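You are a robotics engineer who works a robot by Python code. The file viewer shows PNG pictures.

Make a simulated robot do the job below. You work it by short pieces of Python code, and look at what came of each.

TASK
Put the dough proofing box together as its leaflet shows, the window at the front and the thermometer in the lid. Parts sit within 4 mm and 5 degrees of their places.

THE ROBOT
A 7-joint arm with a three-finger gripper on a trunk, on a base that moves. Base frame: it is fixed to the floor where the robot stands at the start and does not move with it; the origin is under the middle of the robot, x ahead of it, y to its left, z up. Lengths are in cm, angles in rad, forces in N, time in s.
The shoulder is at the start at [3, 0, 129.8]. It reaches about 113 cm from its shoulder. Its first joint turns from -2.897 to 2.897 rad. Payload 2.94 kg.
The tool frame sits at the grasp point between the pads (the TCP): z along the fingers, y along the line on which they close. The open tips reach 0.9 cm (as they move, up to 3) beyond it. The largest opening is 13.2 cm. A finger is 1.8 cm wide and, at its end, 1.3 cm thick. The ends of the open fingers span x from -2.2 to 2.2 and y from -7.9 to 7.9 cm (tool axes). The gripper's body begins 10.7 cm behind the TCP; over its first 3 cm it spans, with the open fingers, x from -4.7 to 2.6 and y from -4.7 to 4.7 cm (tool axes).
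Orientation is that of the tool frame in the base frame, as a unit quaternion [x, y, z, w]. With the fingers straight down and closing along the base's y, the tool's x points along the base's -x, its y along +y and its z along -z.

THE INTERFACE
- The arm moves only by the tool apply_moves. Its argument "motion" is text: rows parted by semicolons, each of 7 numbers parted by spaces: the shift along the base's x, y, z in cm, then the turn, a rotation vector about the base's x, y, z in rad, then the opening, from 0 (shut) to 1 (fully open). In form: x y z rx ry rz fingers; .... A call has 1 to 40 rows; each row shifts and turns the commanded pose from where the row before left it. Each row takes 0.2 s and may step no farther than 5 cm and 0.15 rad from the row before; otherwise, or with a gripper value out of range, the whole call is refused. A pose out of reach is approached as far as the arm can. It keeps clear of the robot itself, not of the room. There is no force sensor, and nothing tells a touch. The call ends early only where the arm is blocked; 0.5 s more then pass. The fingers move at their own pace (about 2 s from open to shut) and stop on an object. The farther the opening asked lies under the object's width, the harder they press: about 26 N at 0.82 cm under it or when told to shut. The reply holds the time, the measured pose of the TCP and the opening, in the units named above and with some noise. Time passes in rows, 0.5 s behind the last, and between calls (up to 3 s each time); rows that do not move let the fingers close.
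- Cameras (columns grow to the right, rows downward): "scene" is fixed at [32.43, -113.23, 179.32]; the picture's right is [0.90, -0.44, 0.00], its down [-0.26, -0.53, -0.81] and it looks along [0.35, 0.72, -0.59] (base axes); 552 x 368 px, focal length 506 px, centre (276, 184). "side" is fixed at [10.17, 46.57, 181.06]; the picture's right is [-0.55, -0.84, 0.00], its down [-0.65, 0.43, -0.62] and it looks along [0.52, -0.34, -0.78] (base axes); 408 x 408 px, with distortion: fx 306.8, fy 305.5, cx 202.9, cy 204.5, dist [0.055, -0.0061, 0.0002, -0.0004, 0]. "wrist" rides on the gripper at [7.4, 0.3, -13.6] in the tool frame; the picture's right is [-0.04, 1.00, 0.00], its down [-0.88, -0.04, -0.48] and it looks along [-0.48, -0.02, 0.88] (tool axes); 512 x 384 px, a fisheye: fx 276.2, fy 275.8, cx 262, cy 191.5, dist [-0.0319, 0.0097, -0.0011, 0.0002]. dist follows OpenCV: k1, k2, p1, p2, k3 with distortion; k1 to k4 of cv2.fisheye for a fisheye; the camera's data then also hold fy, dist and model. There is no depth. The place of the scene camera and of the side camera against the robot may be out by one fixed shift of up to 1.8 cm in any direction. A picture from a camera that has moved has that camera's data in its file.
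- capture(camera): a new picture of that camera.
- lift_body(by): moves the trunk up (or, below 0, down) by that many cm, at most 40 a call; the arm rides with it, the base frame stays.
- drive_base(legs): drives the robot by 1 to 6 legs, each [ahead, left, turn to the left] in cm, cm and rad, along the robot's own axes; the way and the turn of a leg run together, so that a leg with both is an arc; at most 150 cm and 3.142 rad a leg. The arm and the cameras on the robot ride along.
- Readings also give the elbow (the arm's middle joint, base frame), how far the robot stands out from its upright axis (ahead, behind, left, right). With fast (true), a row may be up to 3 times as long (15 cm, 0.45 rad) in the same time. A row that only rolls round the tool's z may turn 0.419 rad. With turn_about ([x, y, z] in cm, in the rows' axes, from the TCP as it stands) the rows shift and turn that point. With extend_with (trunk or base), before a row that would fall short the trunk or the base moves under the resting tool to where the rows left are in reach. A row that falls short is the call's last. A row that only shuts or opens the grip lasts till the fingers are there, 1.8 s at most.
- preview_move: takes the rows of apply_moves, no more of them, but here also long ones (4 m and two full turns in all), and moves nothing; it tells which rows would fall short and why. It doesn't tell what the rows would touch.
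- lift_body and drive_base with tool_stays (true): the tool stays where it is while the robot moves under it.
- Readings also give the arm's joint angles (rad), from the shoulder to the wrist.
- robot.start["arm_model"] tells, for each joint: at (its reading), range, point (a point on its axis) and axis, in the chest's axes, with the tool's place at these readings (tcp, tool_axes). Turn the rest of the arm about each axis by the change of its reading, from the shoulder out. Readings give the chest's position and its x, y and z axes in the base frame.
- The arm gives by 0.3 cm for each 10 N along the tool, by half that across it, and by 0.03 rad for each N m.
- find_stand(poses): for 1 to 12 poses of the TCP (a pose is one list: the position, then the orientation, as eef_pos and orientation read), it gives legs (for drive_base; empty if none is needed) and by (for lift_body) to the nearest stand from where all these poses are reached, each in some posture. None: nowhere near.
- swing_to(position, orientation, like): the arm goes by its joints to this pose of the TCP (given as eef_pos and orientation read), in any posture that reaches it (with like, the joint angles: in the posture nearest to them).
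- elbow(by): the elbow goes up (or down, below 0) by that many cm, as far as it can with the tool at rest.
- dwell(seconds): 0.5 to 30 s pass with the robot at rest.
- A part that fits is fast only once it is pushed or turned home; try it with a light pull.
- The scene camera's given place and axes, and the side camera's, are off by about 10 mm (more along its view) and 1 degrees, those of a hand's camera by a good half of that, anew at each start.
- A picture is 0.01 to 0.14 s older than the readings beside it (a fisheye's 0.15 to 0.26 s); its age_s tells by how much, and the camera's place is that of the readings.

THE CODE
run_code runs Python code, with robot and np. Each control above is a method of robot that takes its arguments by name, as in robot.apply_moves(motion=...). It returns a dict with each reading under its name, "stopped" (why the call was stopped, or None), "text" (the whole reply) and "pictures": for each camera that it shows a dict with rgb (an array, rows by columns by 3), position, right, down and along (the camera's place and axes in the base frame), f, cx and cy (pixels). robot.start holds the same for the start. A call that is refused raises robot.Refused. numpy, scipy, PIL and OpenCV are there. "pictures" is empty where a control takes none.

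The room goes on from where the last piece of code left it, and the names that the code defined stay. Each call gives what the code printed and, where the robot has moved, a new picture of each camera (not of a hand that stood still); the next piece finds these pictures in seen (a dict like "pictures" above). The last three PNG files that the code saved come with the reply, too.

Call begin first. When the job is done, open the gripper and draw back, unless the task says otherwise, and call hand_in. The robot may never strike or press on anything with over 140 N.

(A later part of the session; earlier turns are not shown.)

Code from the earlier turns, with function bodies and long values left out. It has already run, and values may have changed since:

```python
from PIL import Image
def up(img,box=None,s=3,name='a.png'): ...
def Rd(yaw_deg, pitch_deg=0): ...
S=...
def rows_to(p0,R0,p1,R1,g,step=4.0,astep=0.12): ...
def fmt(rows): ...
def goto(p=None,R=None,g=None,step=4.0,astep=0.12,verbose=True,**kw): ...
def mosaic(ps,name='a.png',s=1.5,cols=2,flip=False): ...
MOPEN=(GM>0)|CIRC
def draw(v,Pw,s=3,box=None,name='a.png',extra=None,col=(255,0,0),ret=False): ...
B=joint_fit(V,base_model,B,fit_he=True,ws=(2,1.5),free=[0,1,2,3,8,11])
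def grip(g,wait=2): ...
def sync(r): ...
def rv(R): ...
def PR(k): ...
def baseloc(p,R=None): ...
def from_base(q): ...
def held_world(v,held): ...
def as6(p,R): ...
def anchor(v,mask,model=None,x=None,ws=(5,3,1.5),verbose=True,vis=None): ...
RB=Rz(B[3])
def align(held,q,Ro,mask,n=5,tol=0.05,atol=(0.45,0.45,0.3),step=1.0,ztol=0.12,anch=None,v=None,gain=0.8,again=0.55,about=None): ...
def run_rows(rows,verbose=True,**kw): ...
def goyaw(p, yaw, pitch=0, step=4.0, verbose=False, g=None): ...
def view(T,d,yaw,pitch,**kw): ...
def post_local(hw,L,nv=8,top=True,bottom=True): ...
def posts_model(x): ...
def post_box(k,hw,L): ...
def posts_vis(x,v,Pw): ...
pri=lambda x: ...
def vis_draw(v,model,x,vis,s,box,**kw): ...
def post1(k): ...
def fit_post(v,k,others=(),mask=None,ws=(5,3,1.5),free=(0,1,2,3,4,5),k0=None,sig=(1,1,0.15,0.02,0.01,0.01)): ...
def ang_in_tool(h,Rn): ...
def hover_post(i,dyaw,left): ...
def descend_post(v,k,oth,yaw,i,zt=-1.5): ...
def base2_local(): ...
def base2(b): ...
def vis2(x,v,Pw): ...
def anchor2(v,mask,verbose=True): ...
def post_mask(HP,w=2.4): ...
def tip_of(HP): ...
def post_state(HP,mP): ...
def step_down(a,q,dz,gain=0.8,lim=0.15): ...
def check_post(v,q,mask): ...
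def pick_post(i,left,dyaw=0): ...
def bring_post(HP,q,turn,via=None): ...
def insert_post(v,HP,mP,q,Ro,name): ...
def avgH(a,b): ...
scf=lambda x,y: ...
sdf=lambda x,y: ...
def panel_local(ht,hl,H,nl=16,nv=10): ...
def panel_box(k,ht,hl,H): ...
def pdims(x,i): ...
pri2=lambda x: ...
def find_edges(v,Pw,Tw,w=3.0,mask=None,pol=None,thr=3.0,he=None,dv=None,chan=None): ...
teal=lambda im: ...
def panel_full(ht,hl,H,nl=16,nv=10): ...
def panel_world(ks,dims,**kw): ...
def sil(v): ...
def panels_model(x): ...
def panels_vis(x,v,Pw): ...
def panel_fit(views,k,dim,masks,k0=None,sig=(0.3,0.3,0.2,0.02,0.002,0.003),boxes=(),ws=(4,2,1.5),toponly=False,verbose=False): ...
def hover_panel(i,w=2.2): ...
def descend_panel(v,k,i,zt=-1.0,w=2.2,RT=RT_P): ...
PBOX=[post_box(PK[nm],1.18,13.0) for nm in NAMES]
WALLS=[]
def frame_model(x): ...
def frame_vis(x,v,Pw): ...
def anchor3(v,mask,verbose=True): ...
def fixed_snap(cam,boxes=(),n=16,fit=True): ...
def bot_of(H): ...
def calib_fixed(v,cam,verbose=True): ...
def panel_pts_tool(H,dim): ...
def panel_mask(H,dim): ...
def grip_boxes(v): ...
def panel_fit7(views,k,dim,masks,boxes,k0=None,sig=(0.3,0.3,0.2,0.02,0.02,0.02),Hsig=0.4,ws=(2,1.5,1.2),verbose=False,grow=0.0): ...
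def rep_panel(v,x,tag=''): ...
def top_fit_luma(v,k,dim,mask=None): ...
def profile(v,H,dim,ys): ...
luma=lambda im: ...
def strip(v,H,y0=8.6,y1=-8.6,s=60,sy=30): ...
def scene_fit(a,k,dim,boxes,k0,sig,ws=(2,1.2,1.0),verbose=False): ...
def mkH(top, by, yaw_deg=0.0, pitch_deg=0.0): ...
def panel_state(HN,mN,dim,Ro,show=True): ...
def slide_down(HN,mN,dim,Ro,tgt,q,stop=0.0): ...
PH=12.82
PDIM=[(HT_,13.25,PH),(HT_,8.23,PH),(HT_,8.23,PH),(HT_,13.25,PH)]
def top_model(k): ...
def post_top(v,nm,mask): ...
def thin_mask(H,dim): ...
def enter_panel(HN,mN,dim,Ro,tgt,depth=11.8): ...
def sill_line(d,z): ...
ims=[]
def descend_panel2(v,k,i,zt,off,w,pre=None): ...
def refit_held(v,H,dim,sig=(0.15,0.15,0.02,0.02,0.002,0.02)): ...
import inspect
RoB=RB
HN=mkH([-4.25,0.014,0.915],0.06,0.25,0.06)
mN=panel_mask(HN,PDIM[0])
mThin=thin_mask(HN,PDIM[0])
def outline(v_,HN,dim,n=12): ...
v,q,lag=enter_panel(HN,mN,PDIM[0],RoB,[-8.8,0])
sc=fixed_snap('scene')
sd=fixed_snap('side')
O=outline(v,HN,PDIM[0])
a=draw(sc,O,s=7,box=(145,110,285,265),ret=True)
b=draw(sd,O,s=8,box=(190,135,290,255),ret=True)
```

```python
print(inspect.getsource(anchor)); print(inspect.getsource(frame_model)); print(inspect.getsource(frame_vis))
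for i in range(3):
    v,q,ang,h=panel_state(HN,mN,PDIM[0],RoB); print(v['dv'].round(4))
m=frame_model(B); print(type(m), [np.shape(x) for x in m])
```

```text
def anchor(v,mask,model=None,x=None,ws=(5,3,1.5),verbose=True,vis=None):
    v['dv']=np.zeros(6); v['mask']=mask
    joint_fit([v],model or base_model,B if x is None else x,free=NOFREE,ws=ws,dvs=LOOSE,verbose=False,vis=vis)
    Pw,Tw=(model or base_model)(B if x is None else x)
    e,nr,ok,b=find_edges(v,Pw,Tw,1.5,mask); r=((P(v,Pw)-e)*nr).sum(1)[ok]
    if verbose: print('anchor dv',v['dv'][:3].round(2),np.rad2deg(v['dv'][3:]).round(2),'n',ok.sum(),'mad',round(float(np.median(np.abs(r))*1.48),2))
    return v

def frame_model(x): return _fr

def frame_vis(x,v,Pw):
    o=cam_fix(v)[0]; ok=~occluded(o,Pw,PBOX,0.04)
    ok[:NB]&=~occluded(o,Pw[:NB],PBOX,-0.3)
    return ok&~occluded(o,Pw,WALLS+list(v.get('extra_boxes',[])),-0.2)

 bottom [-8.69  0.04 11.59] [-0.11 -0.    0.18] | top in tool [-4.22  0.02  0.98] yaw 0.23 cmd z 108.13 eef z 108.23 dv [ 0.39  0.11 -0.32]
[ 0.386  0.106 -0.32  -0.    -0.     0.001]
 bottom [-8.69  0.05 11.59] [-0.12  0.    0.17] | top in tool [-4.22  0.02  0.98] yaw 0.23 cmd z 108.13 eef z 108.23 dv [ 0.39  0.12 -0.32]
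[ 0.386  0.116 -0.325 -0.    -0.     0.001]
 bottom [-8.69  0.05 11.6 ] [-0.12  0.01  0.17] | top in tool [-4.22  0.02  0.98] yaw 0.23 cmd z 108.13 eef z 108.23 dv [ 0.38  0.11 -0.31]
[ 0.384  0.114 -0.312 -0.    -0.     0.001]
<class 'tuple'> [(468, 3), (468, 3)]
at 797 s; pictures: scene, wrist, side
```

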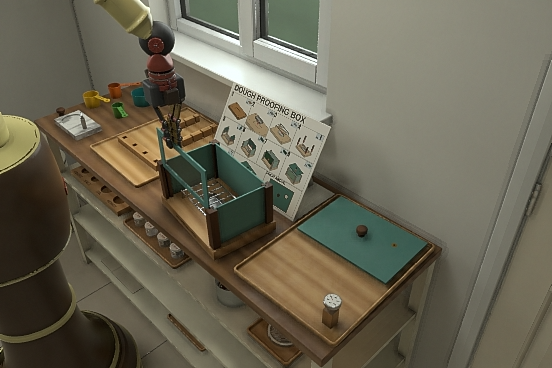

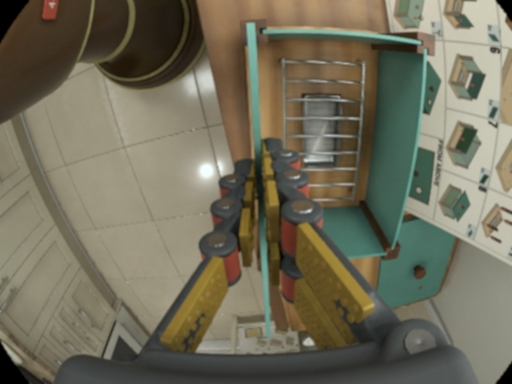

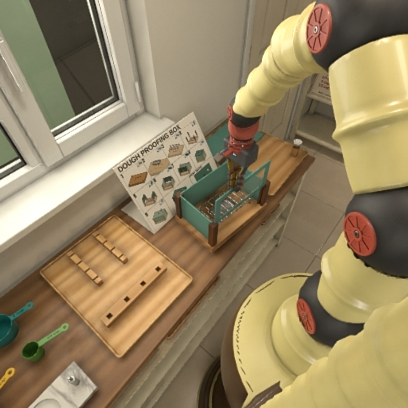

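```python
Pw,Tw=frame_model(B); ok=frame_vis(B,v,Pw)
e,nr,ok2,b=find_edges(v,Pw,Tw,1.5,mN); ok&=ok2
im=draw(v,Pw[ok],s=5,box=(220,0,460,290),ret=True,extra=e[ok]); Image.fromarray(im).save('a.png')
print(ok.sum())
```

```text
101
at 797 s; pictures: a.png
```

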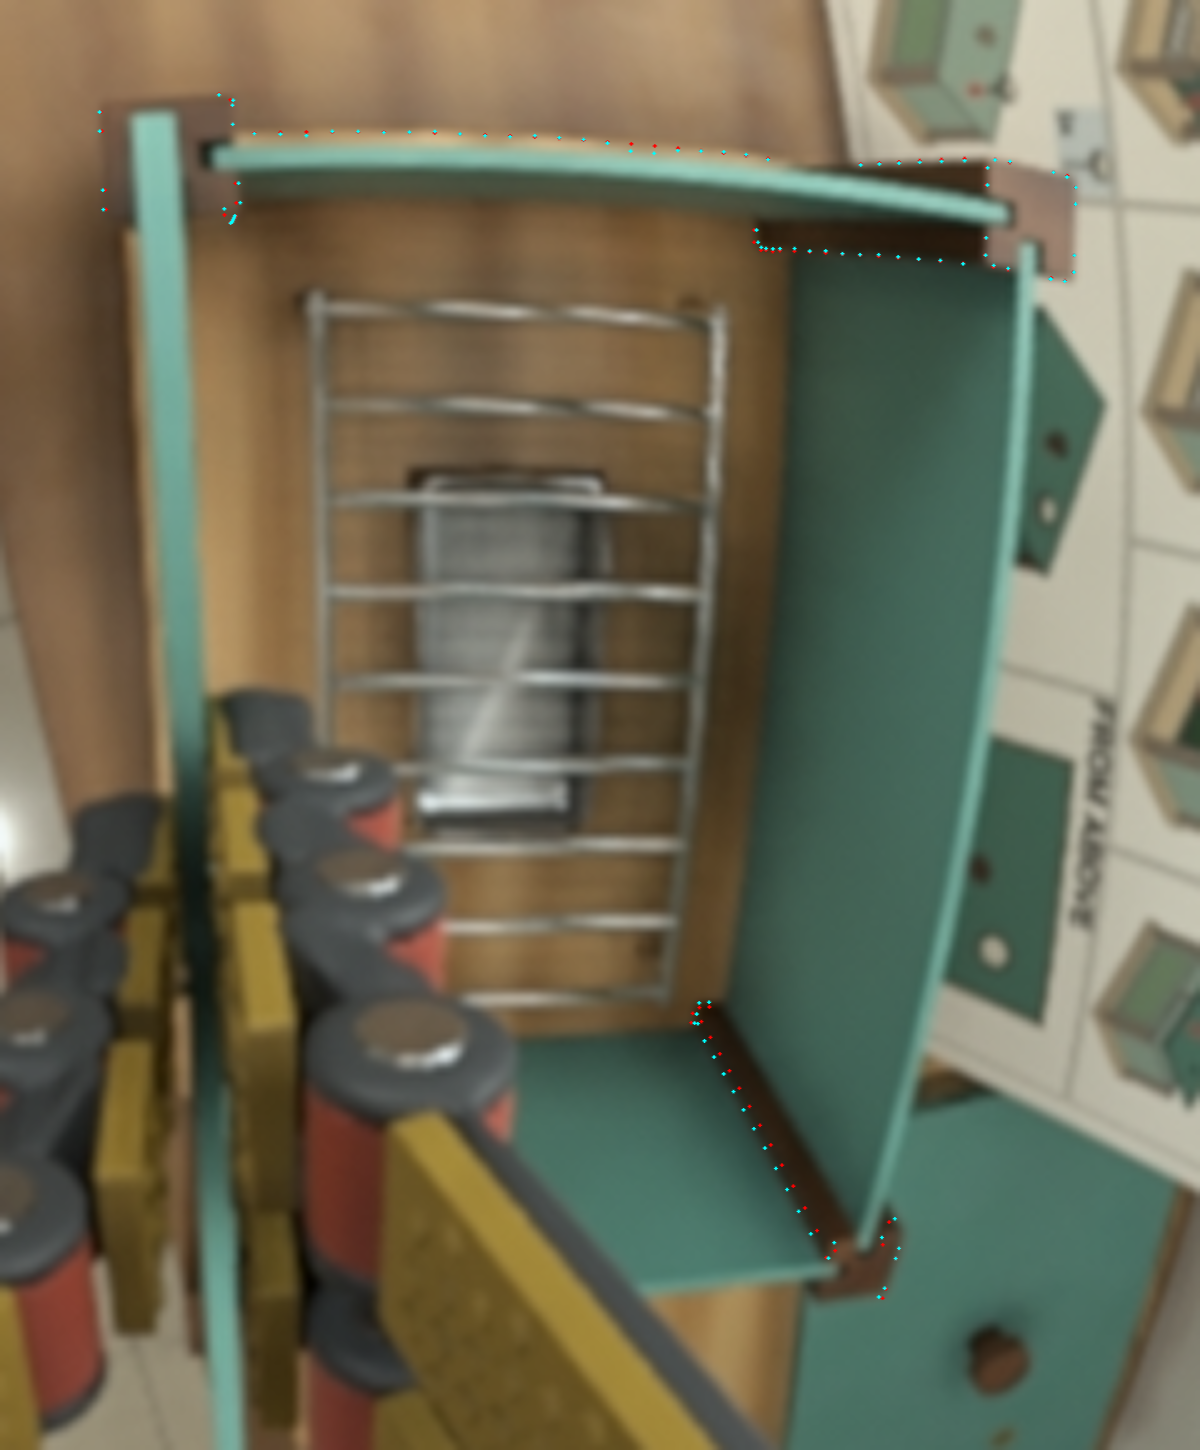

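```python
S['v']=v
q=q.copy(); q[2]=11.85
v,q,lag=slide_down(HN,mN,PDIM[0],RoB,[-8.78,0],q); print(q,lag)
sc=fixed_snap('scene'); sd=fixed_snap('side')
O=outline(v,HN,PDIM[0])
a=draw(sc,O,s=7,box=(145,130,285,275),ret=True); b=draw(sd,O,s=8,box=(170,145,290,255),ret=True)
Image.fromarray(a).save('a.png'); Image.fromarray(b).save('b.png')
```

```text
bottom [-8.77  0.04 10.8 ] [-0.16 -0.08  0.03] | top in tool [-4.22  0.02  1.  ] yaw 0.24 cmd z 107.13 eef z 107.14 dv [ 0.14  0.16 -0.07]
 bottom [-9.06  0.   10.01] [-0.13 -0.04  0.17] | top in tool [-4.22  0.02  0.98] yaw 0.23 cmd z 106.13 eef z 106.14 dv [-0.01 -0.    0.01]
 bottom [-8.68 -0.03  8.73] [-0.14 -0.09  0.12] | top in tool [-4.23  0.02  0.97] yaw 0.24 cmd z 105.13 eef z 105.29 dv [ 0.21  0.08 -0.14]
 bottom [-8.71  0.02  7.75] [-0.23 -0.07  0.07] | top in tool [-4.22  0.02  1.  ] yaw 0.23 cmd z 104.13 eef z 104.23 dv [ 0.22  0.06 -0.26]
 bottom [-8.7  -0.19  6.59] [-0.12 -0.09  0.09] | top in tool [-4.22  0.02  1.  ] yaw 0.24 cmd z 103.13 eef z 102.96 dv [ 0.34  0.14 -0.37]
 bottom [-8.81  0.03  5.75] [-0.05 -0.09  0.21] | top in tool [-4.23  0.02  0.97] yaw 0.27 cmd z 102.13 eef z 102.09 dv [ 0.25 -0.05 -0.24]
 bottom [-8.75  0.01  4.73] [-0.16  0.03  0.02] | top in tool [-4.22  0.02  0.99] yaw 0.25 cmd z 101.13 eef z 101.14 dv [ 0.21  0.09 -0.2 ]
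 bottom [-8.81  0.    3.9 ] [-0.31 -0.05  0.15] | top in tool [-4.22  0.01  0.98] yaw 0.26 cmd z 100.13 eef z 100.19 dv [ 0.11  0.26 -0.1 ]
 bottom [-8.86  0.    2.93] [-0.09  0.    0.11] | top in tool [-4.22  0.01  1.  ] yaw 0.27 cmd z 99.13 eef z 99.09 dv [ 0.14  0.03 -0.03]
 bottom [-8.88 -0.01  2.  ] [-0.13 -0.02  0.19] | top in tool [-4.22  0.01  1.04] yaw 0.28 cmd z 98.13 eef z 98.07 dv [0.16 0.03 0.04]
 bottom [-8.85 -0.01  1.03] [-0.04  0.01  0.08] | top in tool [-4.22  0.01  1.02] yaw 0.29 cmd z 97.13 eef z 97.33 dv [ 0.1   0.08 -0.02]
 bottom [-8.76 -0.08  0.41] [-0.11 -0.01  0.1 ] | top in tool [-4.22  0.01  0.96] yaw 0.28 cmd z 96.63 eef z 96.65 dv [ 0.01  0.13 -0.03]
 bottom [-8.82 -0.01  0.11] [-0.15 -0.01  0.07] | top in tool [-4.23  0.01  0.96] yaw 0.27 cmd z 96.38 eef z 96.3 dv [ 0.04  0.19 -0.11]
 bottom [-8.75 -0.12  0.09] [-0.15 -0.01  0.12] | top in tool [-4.21  0.01  0.97] yaw 0.28 cmd z 96.13 eef z 96.28 dv [ 0.   -0.02 -0.08]
 bottom [-8.7  -0.11  0.09] [-0.2  -0.15  0.09] | top in tool [-4.21  0.    0.99] yaw 0.26 cmd z 95.88 eef z 96.27 dv [ 0.1   0.12 -0.05]
stopped, lag 0.4906318373287917
[-8.699 -0.114  0.091] 0.4906318373287917
at 824 s; pictures: scene, wrist, side, a.png, b.png
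```

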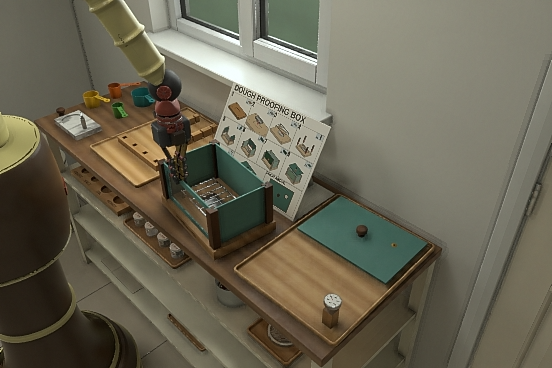

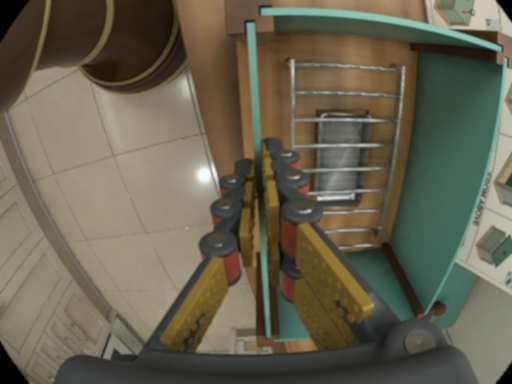

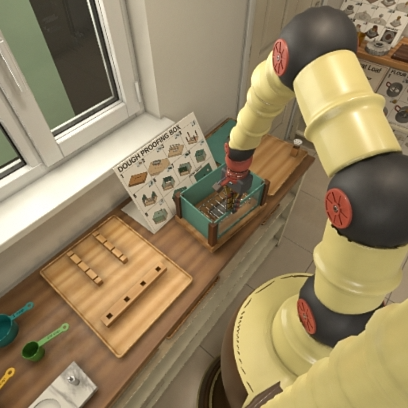

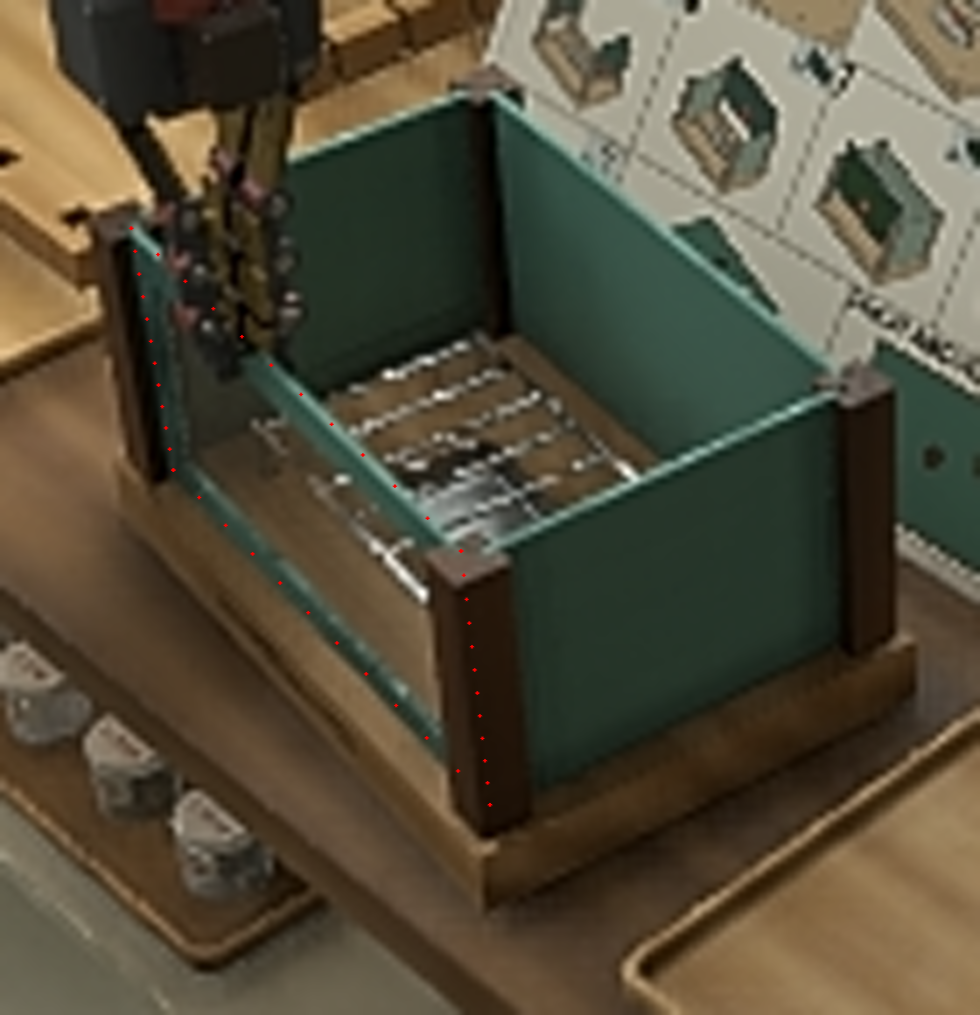

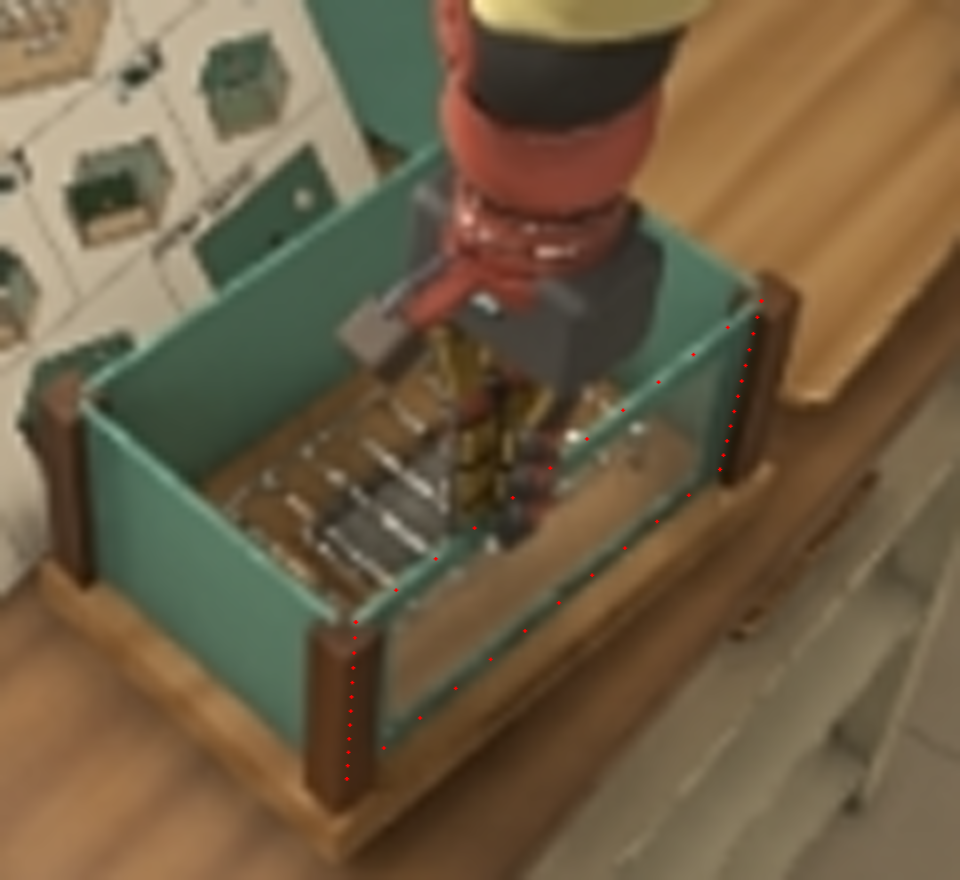

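```python
goto(S['p']+[0,0,0.45]); grip(2.2/13.2,2); goto(S['p']+[0,0,7],step=2)
WALLS.append((from_base([-8.8,0,6.4]),RB,(0.2,13.2,6.4)))
goto(S['p']+[0,0,8]); grip(1.0,2)
print(S['last']['text'])
```

```text
t 824.4 pos [60.61  2.6  96.32] err [ 0.082 -0.086 -0.013] rot err deg [-0.15 -0.09  0.26] open 0.4 q [0.323, 0.237, 0.799, 1.656, -0.005, 0.445, 1.072]
t 827.1 pos [ 60.46   2.76 103.49] err [-0.068  0.074  0.157] rot err deg [-0.22 -0.18  0.1 ] open 2.2 q [0.319, 0.122, 0.735, 1.712, -0.005, 0.569, 1.073]
t 828.0 pos [ 60.59   2.75 111.49] err [0.062 0.064 0.157] rot err deg [-0.22 -0.18  0.1 ] open 2.2 q [0.319, 0.024, 0.653, 1.735, -0.003, 0.726, 1.073]
t: 830.4
eef_pos: [60.63, 2.77, 111.5]
orientation: [0.641, 0.767, -0.003, -0.003]
opening: 13.19
joint angles: [0.318, 0.028, 0.649, 1.731, -0.005, 0.737, 1.075]
elbow: [31.32, 12.56, 166.32]
joints allow a turn about the tool's z of: [1.92, -4.014]
trunk travel left (down, up): [-35.7, 18.3]
robot x, y, heading: [11.18, 18.09, -0.003]
stands out: [58.5, 28.8, 27.4, 27.2]
chest position: [11.7, 18.08, 129.16]
chest axes: [[1.0, -0.0016, -0.0038], [0.0016, 1.0, 0.0001], [0.0038, -0.0001, 1.0]]
at 830 s; pictures: scene, wrist, side
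```

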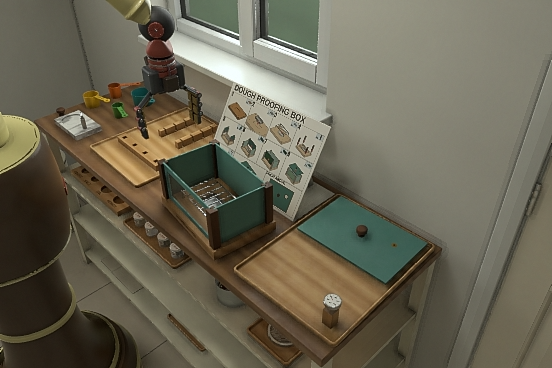

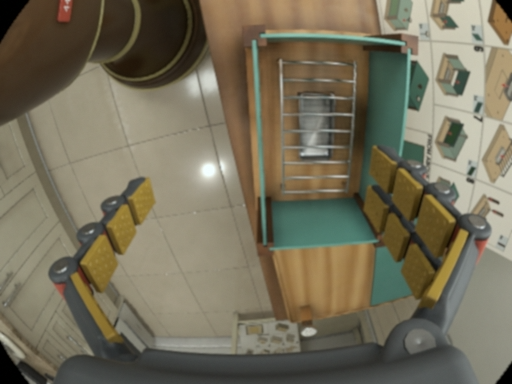

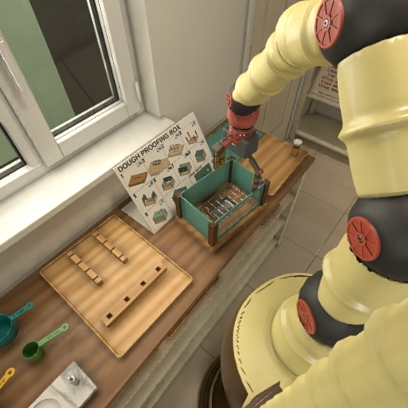

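```python
C=from_base([0,0,9])
V7=[]
V7.append(view(C,19,-80,0))
V7.append(view(C,19,-35,10))
V7.append(view(C,19,10,20))
V7.append(view(C,17,10,40))
mosaic(V7,s=1.8)
```

```text
at 839 s; pictures: scene, wrist, side, a.png
```

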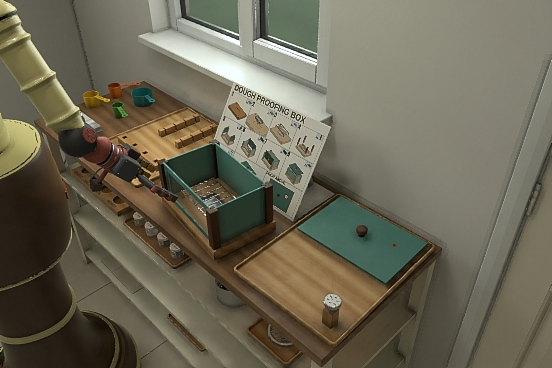

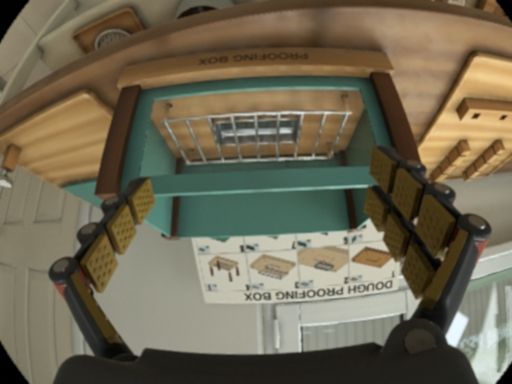

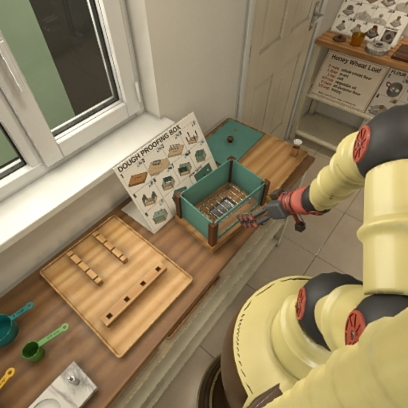

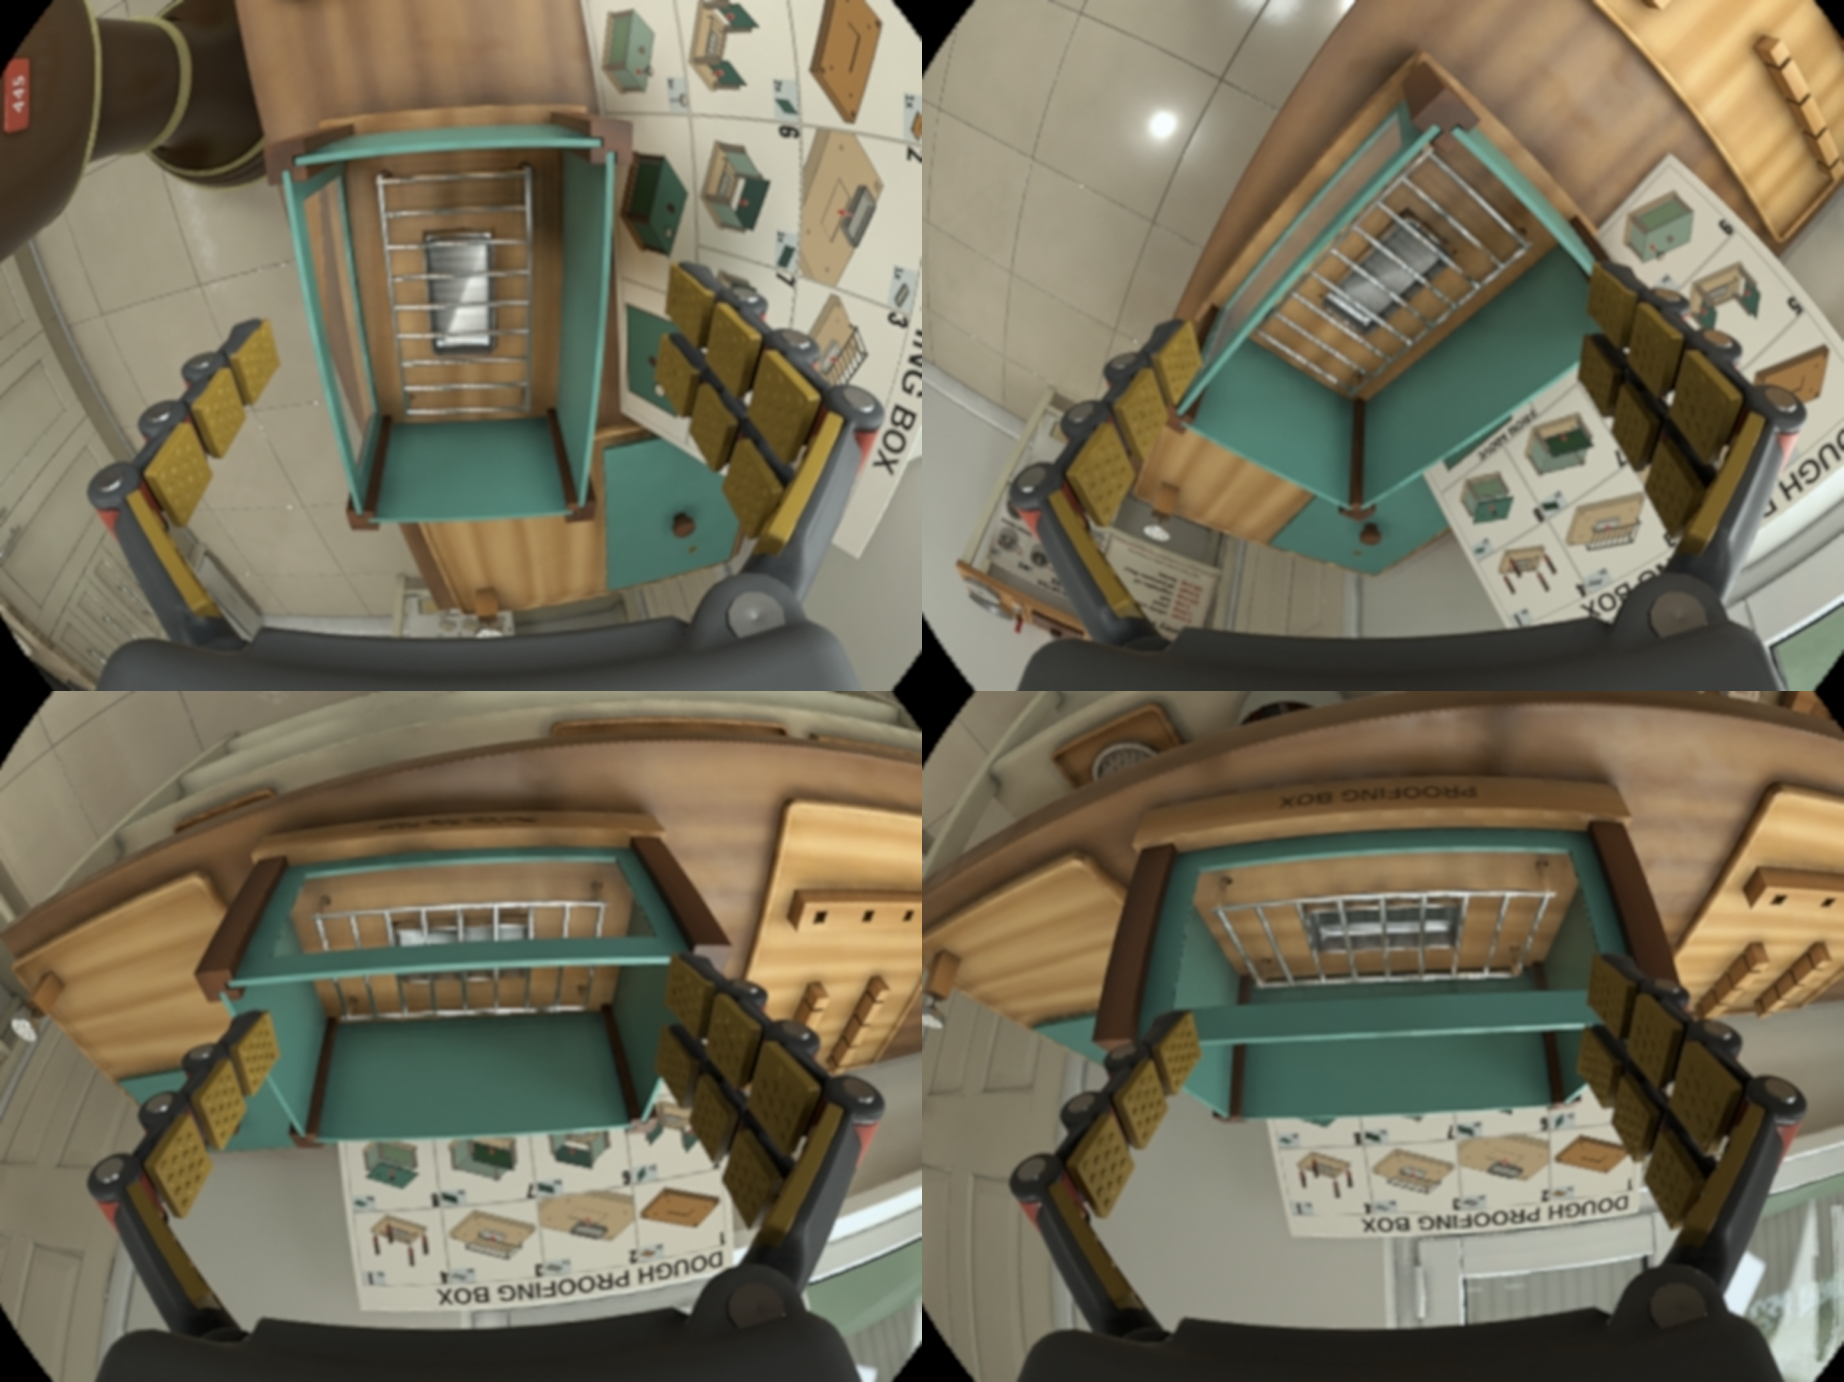

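```python
goto(S['p']+[-2,0,16],step=4); goyaw([58,-2,116],10,0)
for v in V7:
    anchor3(v,MOPEN)
kW=as6(from_base([-8.8,0,12.82]),RB)
print(kW)
kk=panel_fit(V7,kW,PDIM[0],[MOPEN]*4,boxes=PBOX,sig=(0.3,0.3,0.3,0.02,0.02,0.02))
print(baseloc(kk[:3]), np.rad2deg(RB.T@rv(PR(kk)[1]@RB.T)), [v['q'] for v in V7])
ims=[draw(v,v['dots'],s=1.8,ret=True) for v in V7]; mosaic(ims,s=1)
```

```text
STOPPED/SHORT stopped in row 5: the arm was blocked (arm near the robot's body); the commanded pose is now the measured one
t: 839.9
eef_pos: [53.5, -2.43, 106.69]
orientation: [-0.082, 0.936, 0.026, 0.341]
opening: 13.19
joint angles: [0.813, -0.546, 1.379, 1.785, 1.442, 0.569, -2.279]
elbow: [19.85, 12.39, 160.48]
joints allow a turn about the tool's z of: [5.934, -1.047]
trunk travel left (down, up): [-35.7, 18.3]
robot x, y, heading: [11.18, 18.08, -0.003]
stands out: [44.8, 28.8, 27.3, 30.0]
chest position: [11.66, 18.01, 129.86]
chest axes: [[1.0, -0.0017, -0.0028], [0.0017, 1.0, 0.0008], [0.0028, -0.0008, 1.0]]
stopped in row 5: the arm was blocked (arm near the robot's body); the commanded pose is now the measured one
Traceback (most recent call last):
  File "code98", line 1, in <module>
    goto(S['p']+[-2,0,16],step=4); goyaw([58,-2,116],10,0)
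    ~~~~^^^^^^^^^^^^^^^^^^^^^^^^^
  File "code5", line 21, in goto
    return run_rows(rows_to(S['p'],S['R'],p,R,g,step,astep),verbose,**kw)
  File "code37", line 17, in run_rows
    raise RuntimeError('move did not finish')
RuntimeError: move did not finish
at 840 s; pictures: scene, wrist, side
```

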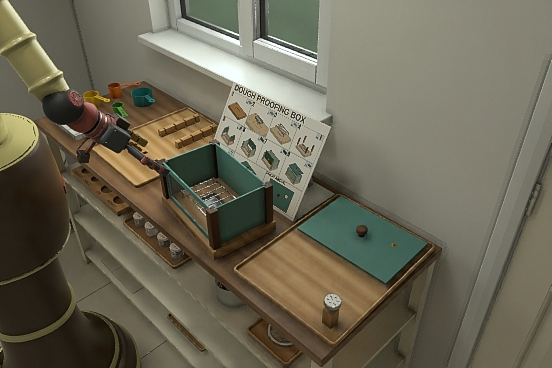

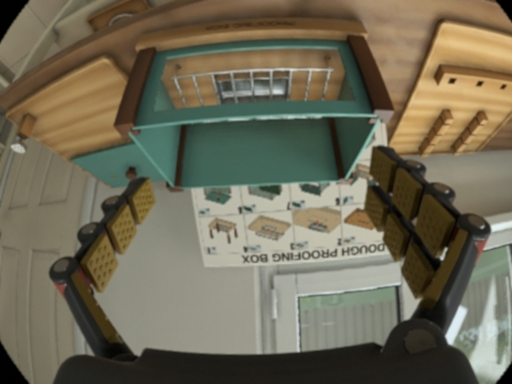

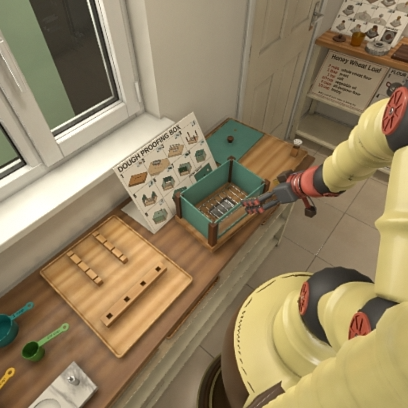

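```python
print(S['p'], S['last']['eef_pos'])
rows=rows_to(S['p'],S['R'],np.array([61,-2,113.]),Rd(10,10),1.0,3.0,0.1)
print(rows)
```

```text
[ 53.5   -2.43 106.69] [53.5, -2.43, 106.69]
[[np.float64(1.25), np.float64(0.0716666666666667), np.float64(1.051666666666667), np.float64(-0.01388628794173422), np.float64(0.08615973884860005), np.float64(7.522512026457866e-05), 1.0], [np.float64(1.25), np.float64(0.0716666666666667), np.float64(1.051666666666667), np.float64(-0.01388628794173422), np.float64(0.08615973884860005), np.float64(7.522512026457866e-05), 1.0], [np.float64(1.25), np.float64(0.0716666666666667), np.float64(1.051666666666667), np.float64(-0.01388628794173422), np.float64(0.08615973884860005), np.float64(7.522512026457866e-05), 1.0], [np.float64(1.25), np.float64(0.0716666666666667), np.float64(1.051666666666667), np.float64(-0.01388628794173422), np.float64(0.08615973884860005), np.float64(7.522512026457866e-05), 1.0], [np.float64(1.25), np.float64(0.0716666666666667), np.float64(1.051666666666667), np.float64(-0.01388628794173422), np.float64(0.08615973884860005), np.float64(7.522512026457866e-05), 1.0], [np.float64(1.25), np.float64(0.0716666666666667), np.float64(1.051666666666667), np.float64(-0.01388628794173422), np.float64(0.08615973884860005), np.float64(7.522512026457866e-05), 1.0]]
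at 840 s; pictures: none, as the robot has not moved
```

```python
pr=robot.preview_move(motion=fmt(rows)); print(pr['text'])
```

```text
every row is in reach
at 840 s; pictures: scene, wrist, side
```

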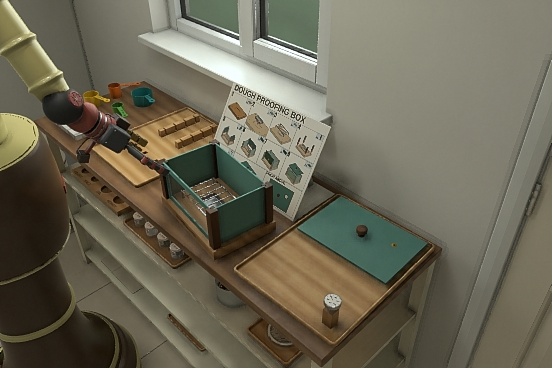

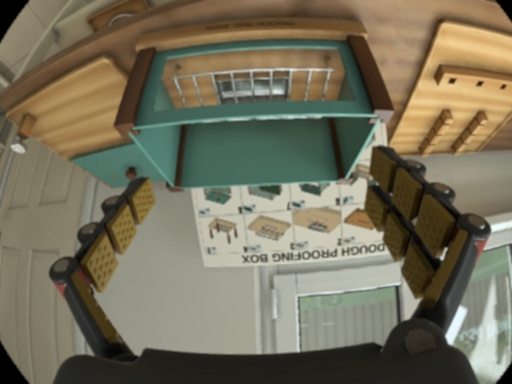

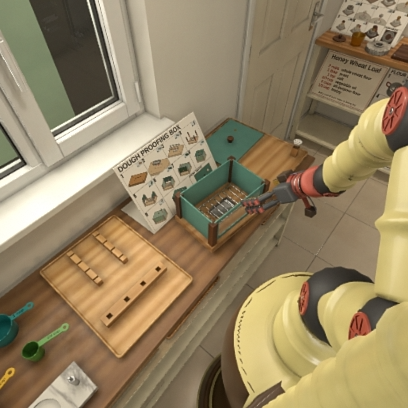

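```python
run_rows(rows); goto([68,-3,114],Rd(10,0))
for v in V7:
    anchor3(v,MOPEN)
kW=as6(from_base([-8.8,0,12.82]),RB)
print(kW)
kk=panel_fit(V7,kW,PDIM[0],[MOPEN]*4,boxes=PBOX,sig=(0.3,0.3,0.3,0.02,0.02,0.02))
print(baseloc(kk[:3]), np.rad2deg(RB.T@rv(PR(kk)[1]@RB.T)), [v['q'] for v in V7])
ims=[draw(v,v['dots'],s=1.8,ret=True) for v in V7]; mosaic(ims,s=1)
```

```text
t 841.6 pos [ 61.18  -2.01 113.17] err [ 0.18 -0.01  0.17] rot err deg [-0.11  0.08  0.36] open 13.19 q [0.461, 0.115, 0.415, 1.936, 0.201, 0.539, -0.806]
t 843.2 pos [ 68.35  -2.95 113.87] err [ 0.35  0.05 -0.13] rot err deg [-0.25  0.21 -0.24] open 13.19 q [0.372, 0.34, 0.319, 1.663, -0.005, 0.815, -0.541]
anchor dv [-0.08  0.09 -0.02] [-0.05 -0.01 -0.  ] n 321 mad 0.59
anchor dv [-0.02  0.02 -0.03] [-0.    0.    0.08] n 263 mad 0.36
anchor dv [ 0.02 -0.    0.09] [-0.01 -0.01 -0.02] n 255 mad 0.43
anchor dv [ 0.1   0.07 -0.04] [-0.02 -0.07 -0.01] n 234 mad 0.54
[61.487 -1.532 95.312  0.176  0.     0.   ]
Traceback (most recent call last):
  File "code101", line 7, in <module>
    print(baseloc(kk[:3]), np.rad2deg(RB.T@rv(PR(kk)[1]@RB.T)), [v['q'] for v in V7])
                                           ~~^^^^^^^^^^^^^^^^
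  File "code18", line 6, in rv
    def rv(R): return Rot.from_matrix(R).as_rotvec()
                      ~~~~~~~~~~~~~~~^^^
ValueError: Expected `matrix` to have shape (3, 3) or (N, 3, 3), got (3,)
at 843 s; pictures: scene, wrist, side
```

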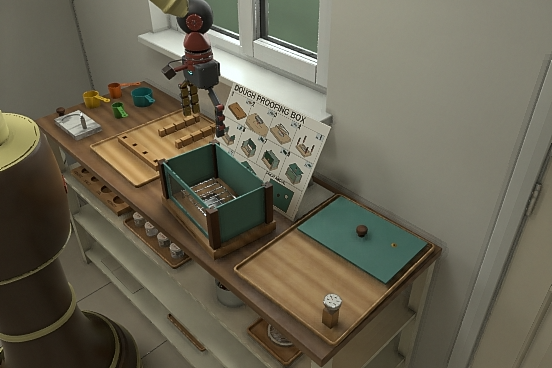

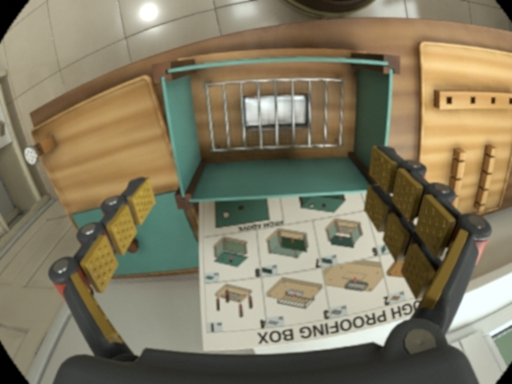

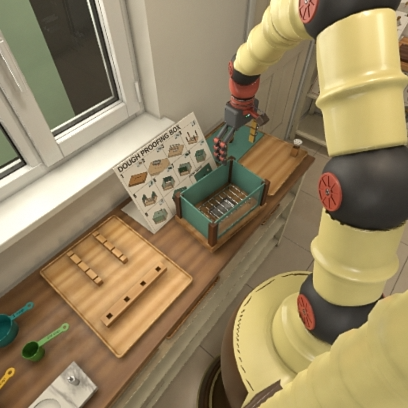

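```python
print(baseloc(kk[:3]), np.rad2deg(RB.T@rv(PR(kk)@RB.T)), [v['q'] for v in V7])
ims=[draw(v,v['dots'],s=1.8,ret=True) for v in V7]; mosaic(ims,s=1)
```

```text
[-8.845 -0.006 12.923] [-0.009 -0.824  0.048] [(49, 0.25), (67, 0.29), (68, 0.18), (58, 0.76)]
at 843 s; pictures: a.png
```

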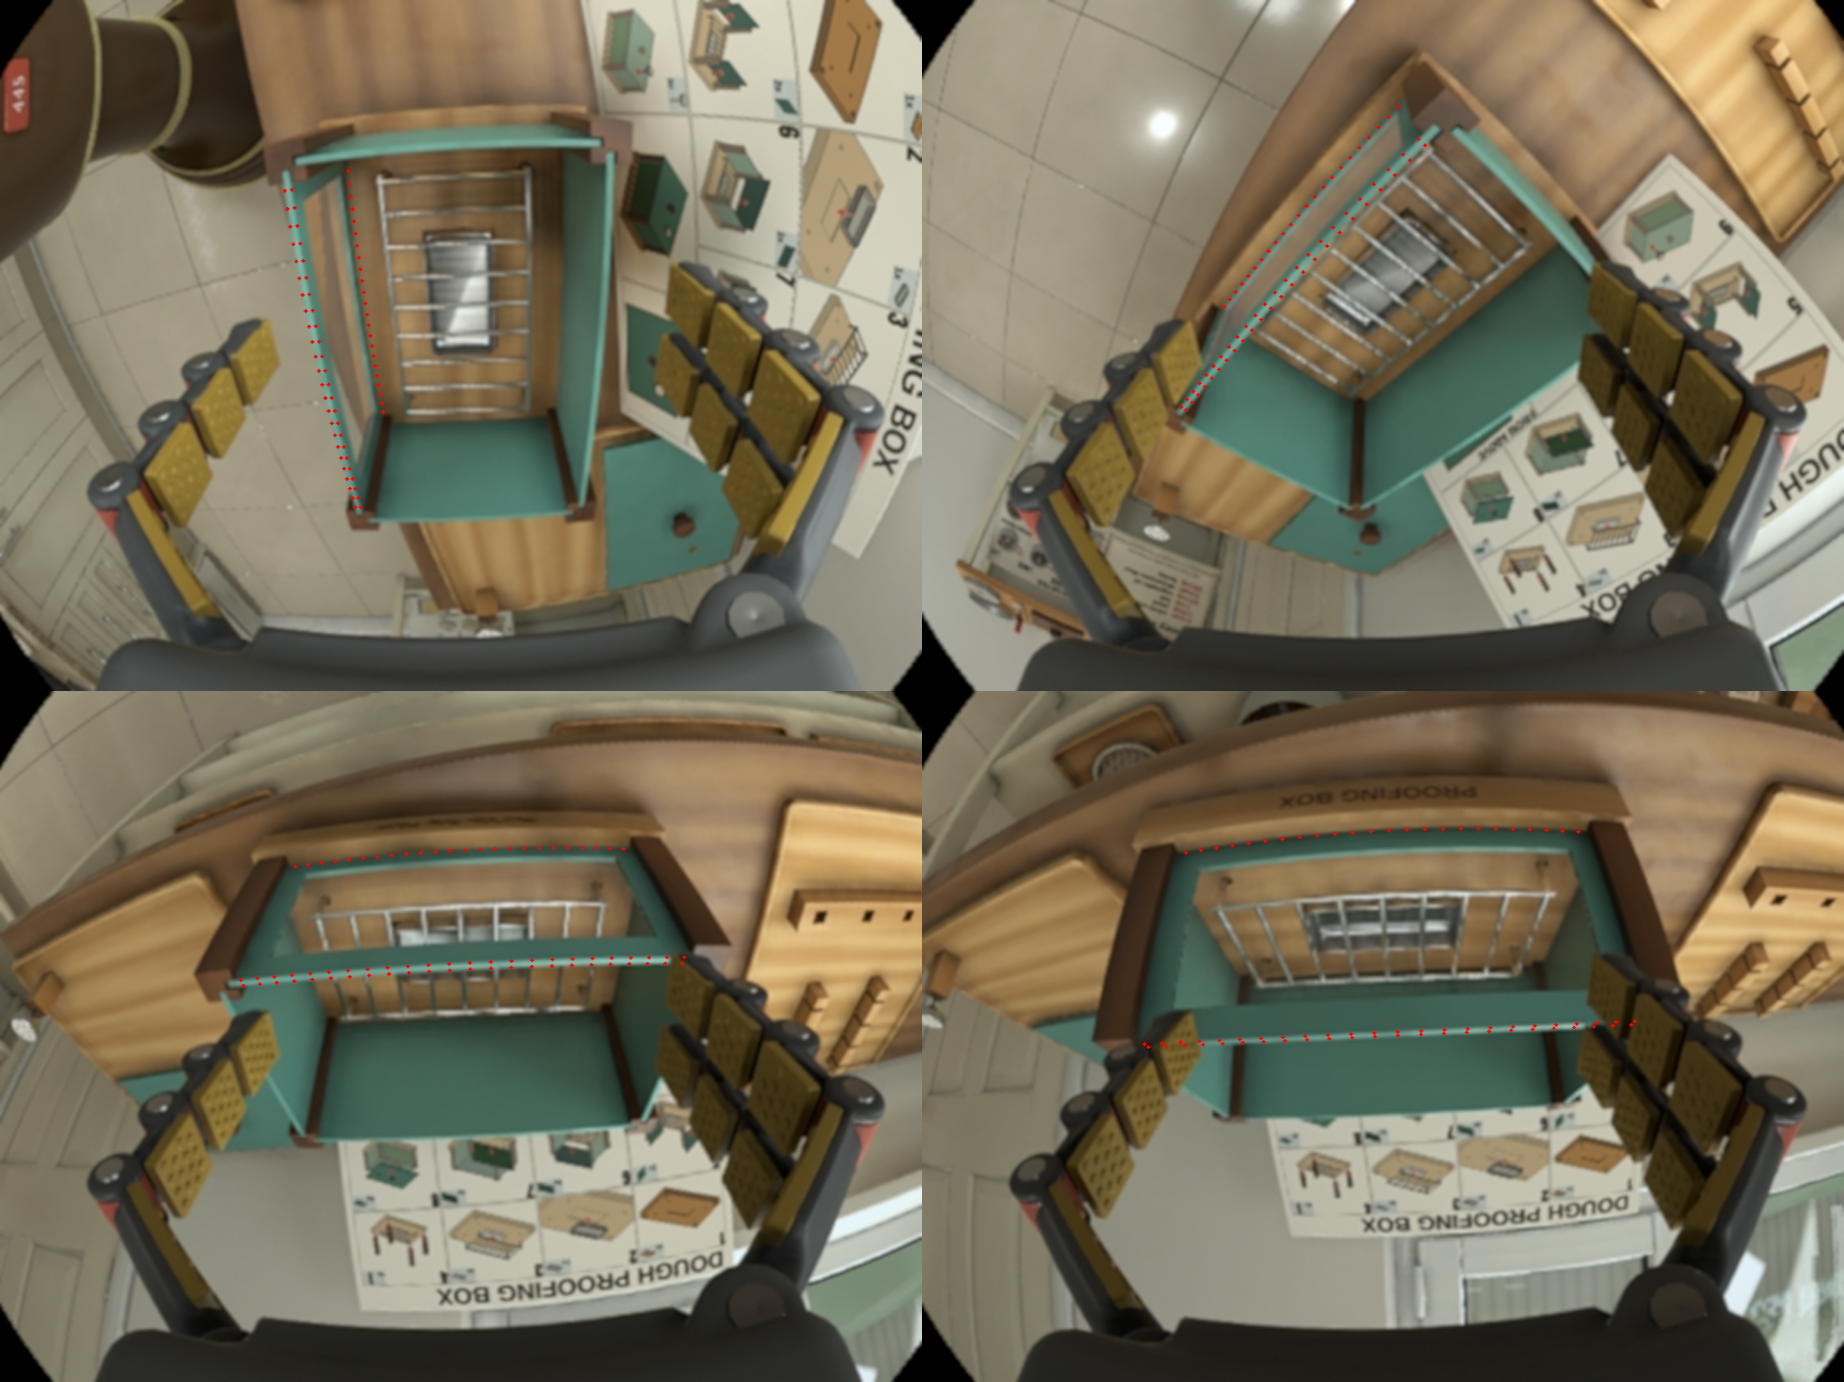

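```python
r=robot.drive_base(legs=[[6.0,-19.0,0],[6.4,-19.0,0]]); sync(r); print(r['text'])
```

```text
t: 846.5
eef_pos: [80.71, -40.39, 113.7]
orientation: [-0.09, 0.996, 0.0, 0.0]
opening: 13.19
joint angles: [0.374, 0.34, 0.321, 1.665, 0.0, 0.812, -0.546]
elbow: [49.41, -28.44, 166.04]
trunk travel left (down, up): [-36.3, 17.7]
robot x, y, heading: [23.32, -19.29, 0.006]
stands out: [63.5, 28.6, 27.1, 29.9]
chest position: [24.19, -19.73, 129.9]
chest axes: [[1.0, 0.0053, -0.005], [-0.0053, 1.0, 0.0015], [0.005, -0.0015, 1.0]]
at 846 s; pictures: scene, wrist, side
```

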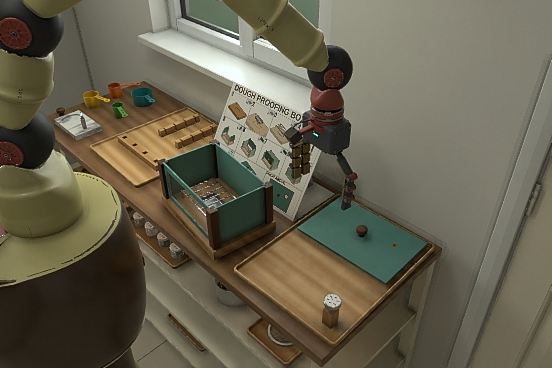

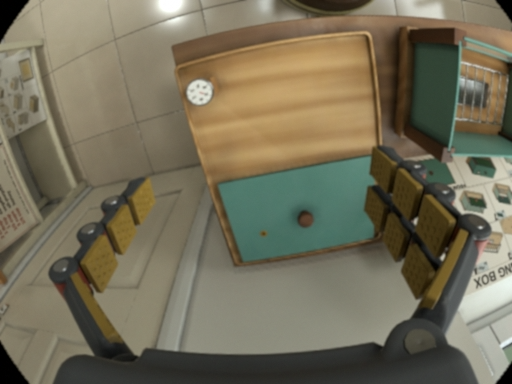

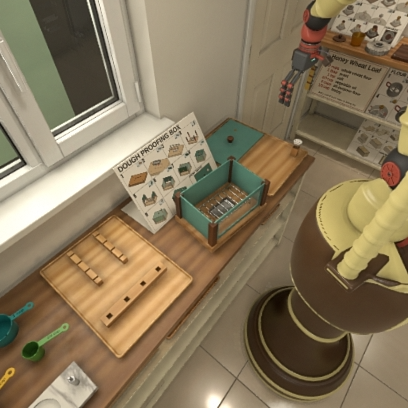

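```python
T=np.array([102.7,-28.2,81.5])
VL=[]
VL.append(view(T,24,18.5,0))
VL.append(view(T+[0,-2,0],17,-10,5))
VL.append(view(T+[0,-1,0],17,60,5))
VL.append(view(T,14,18.5,28))
mosaic(VL,s=1.8,flip=False)
```

```text
at 858 s; pictures: scene, wrist, side, a.png
```

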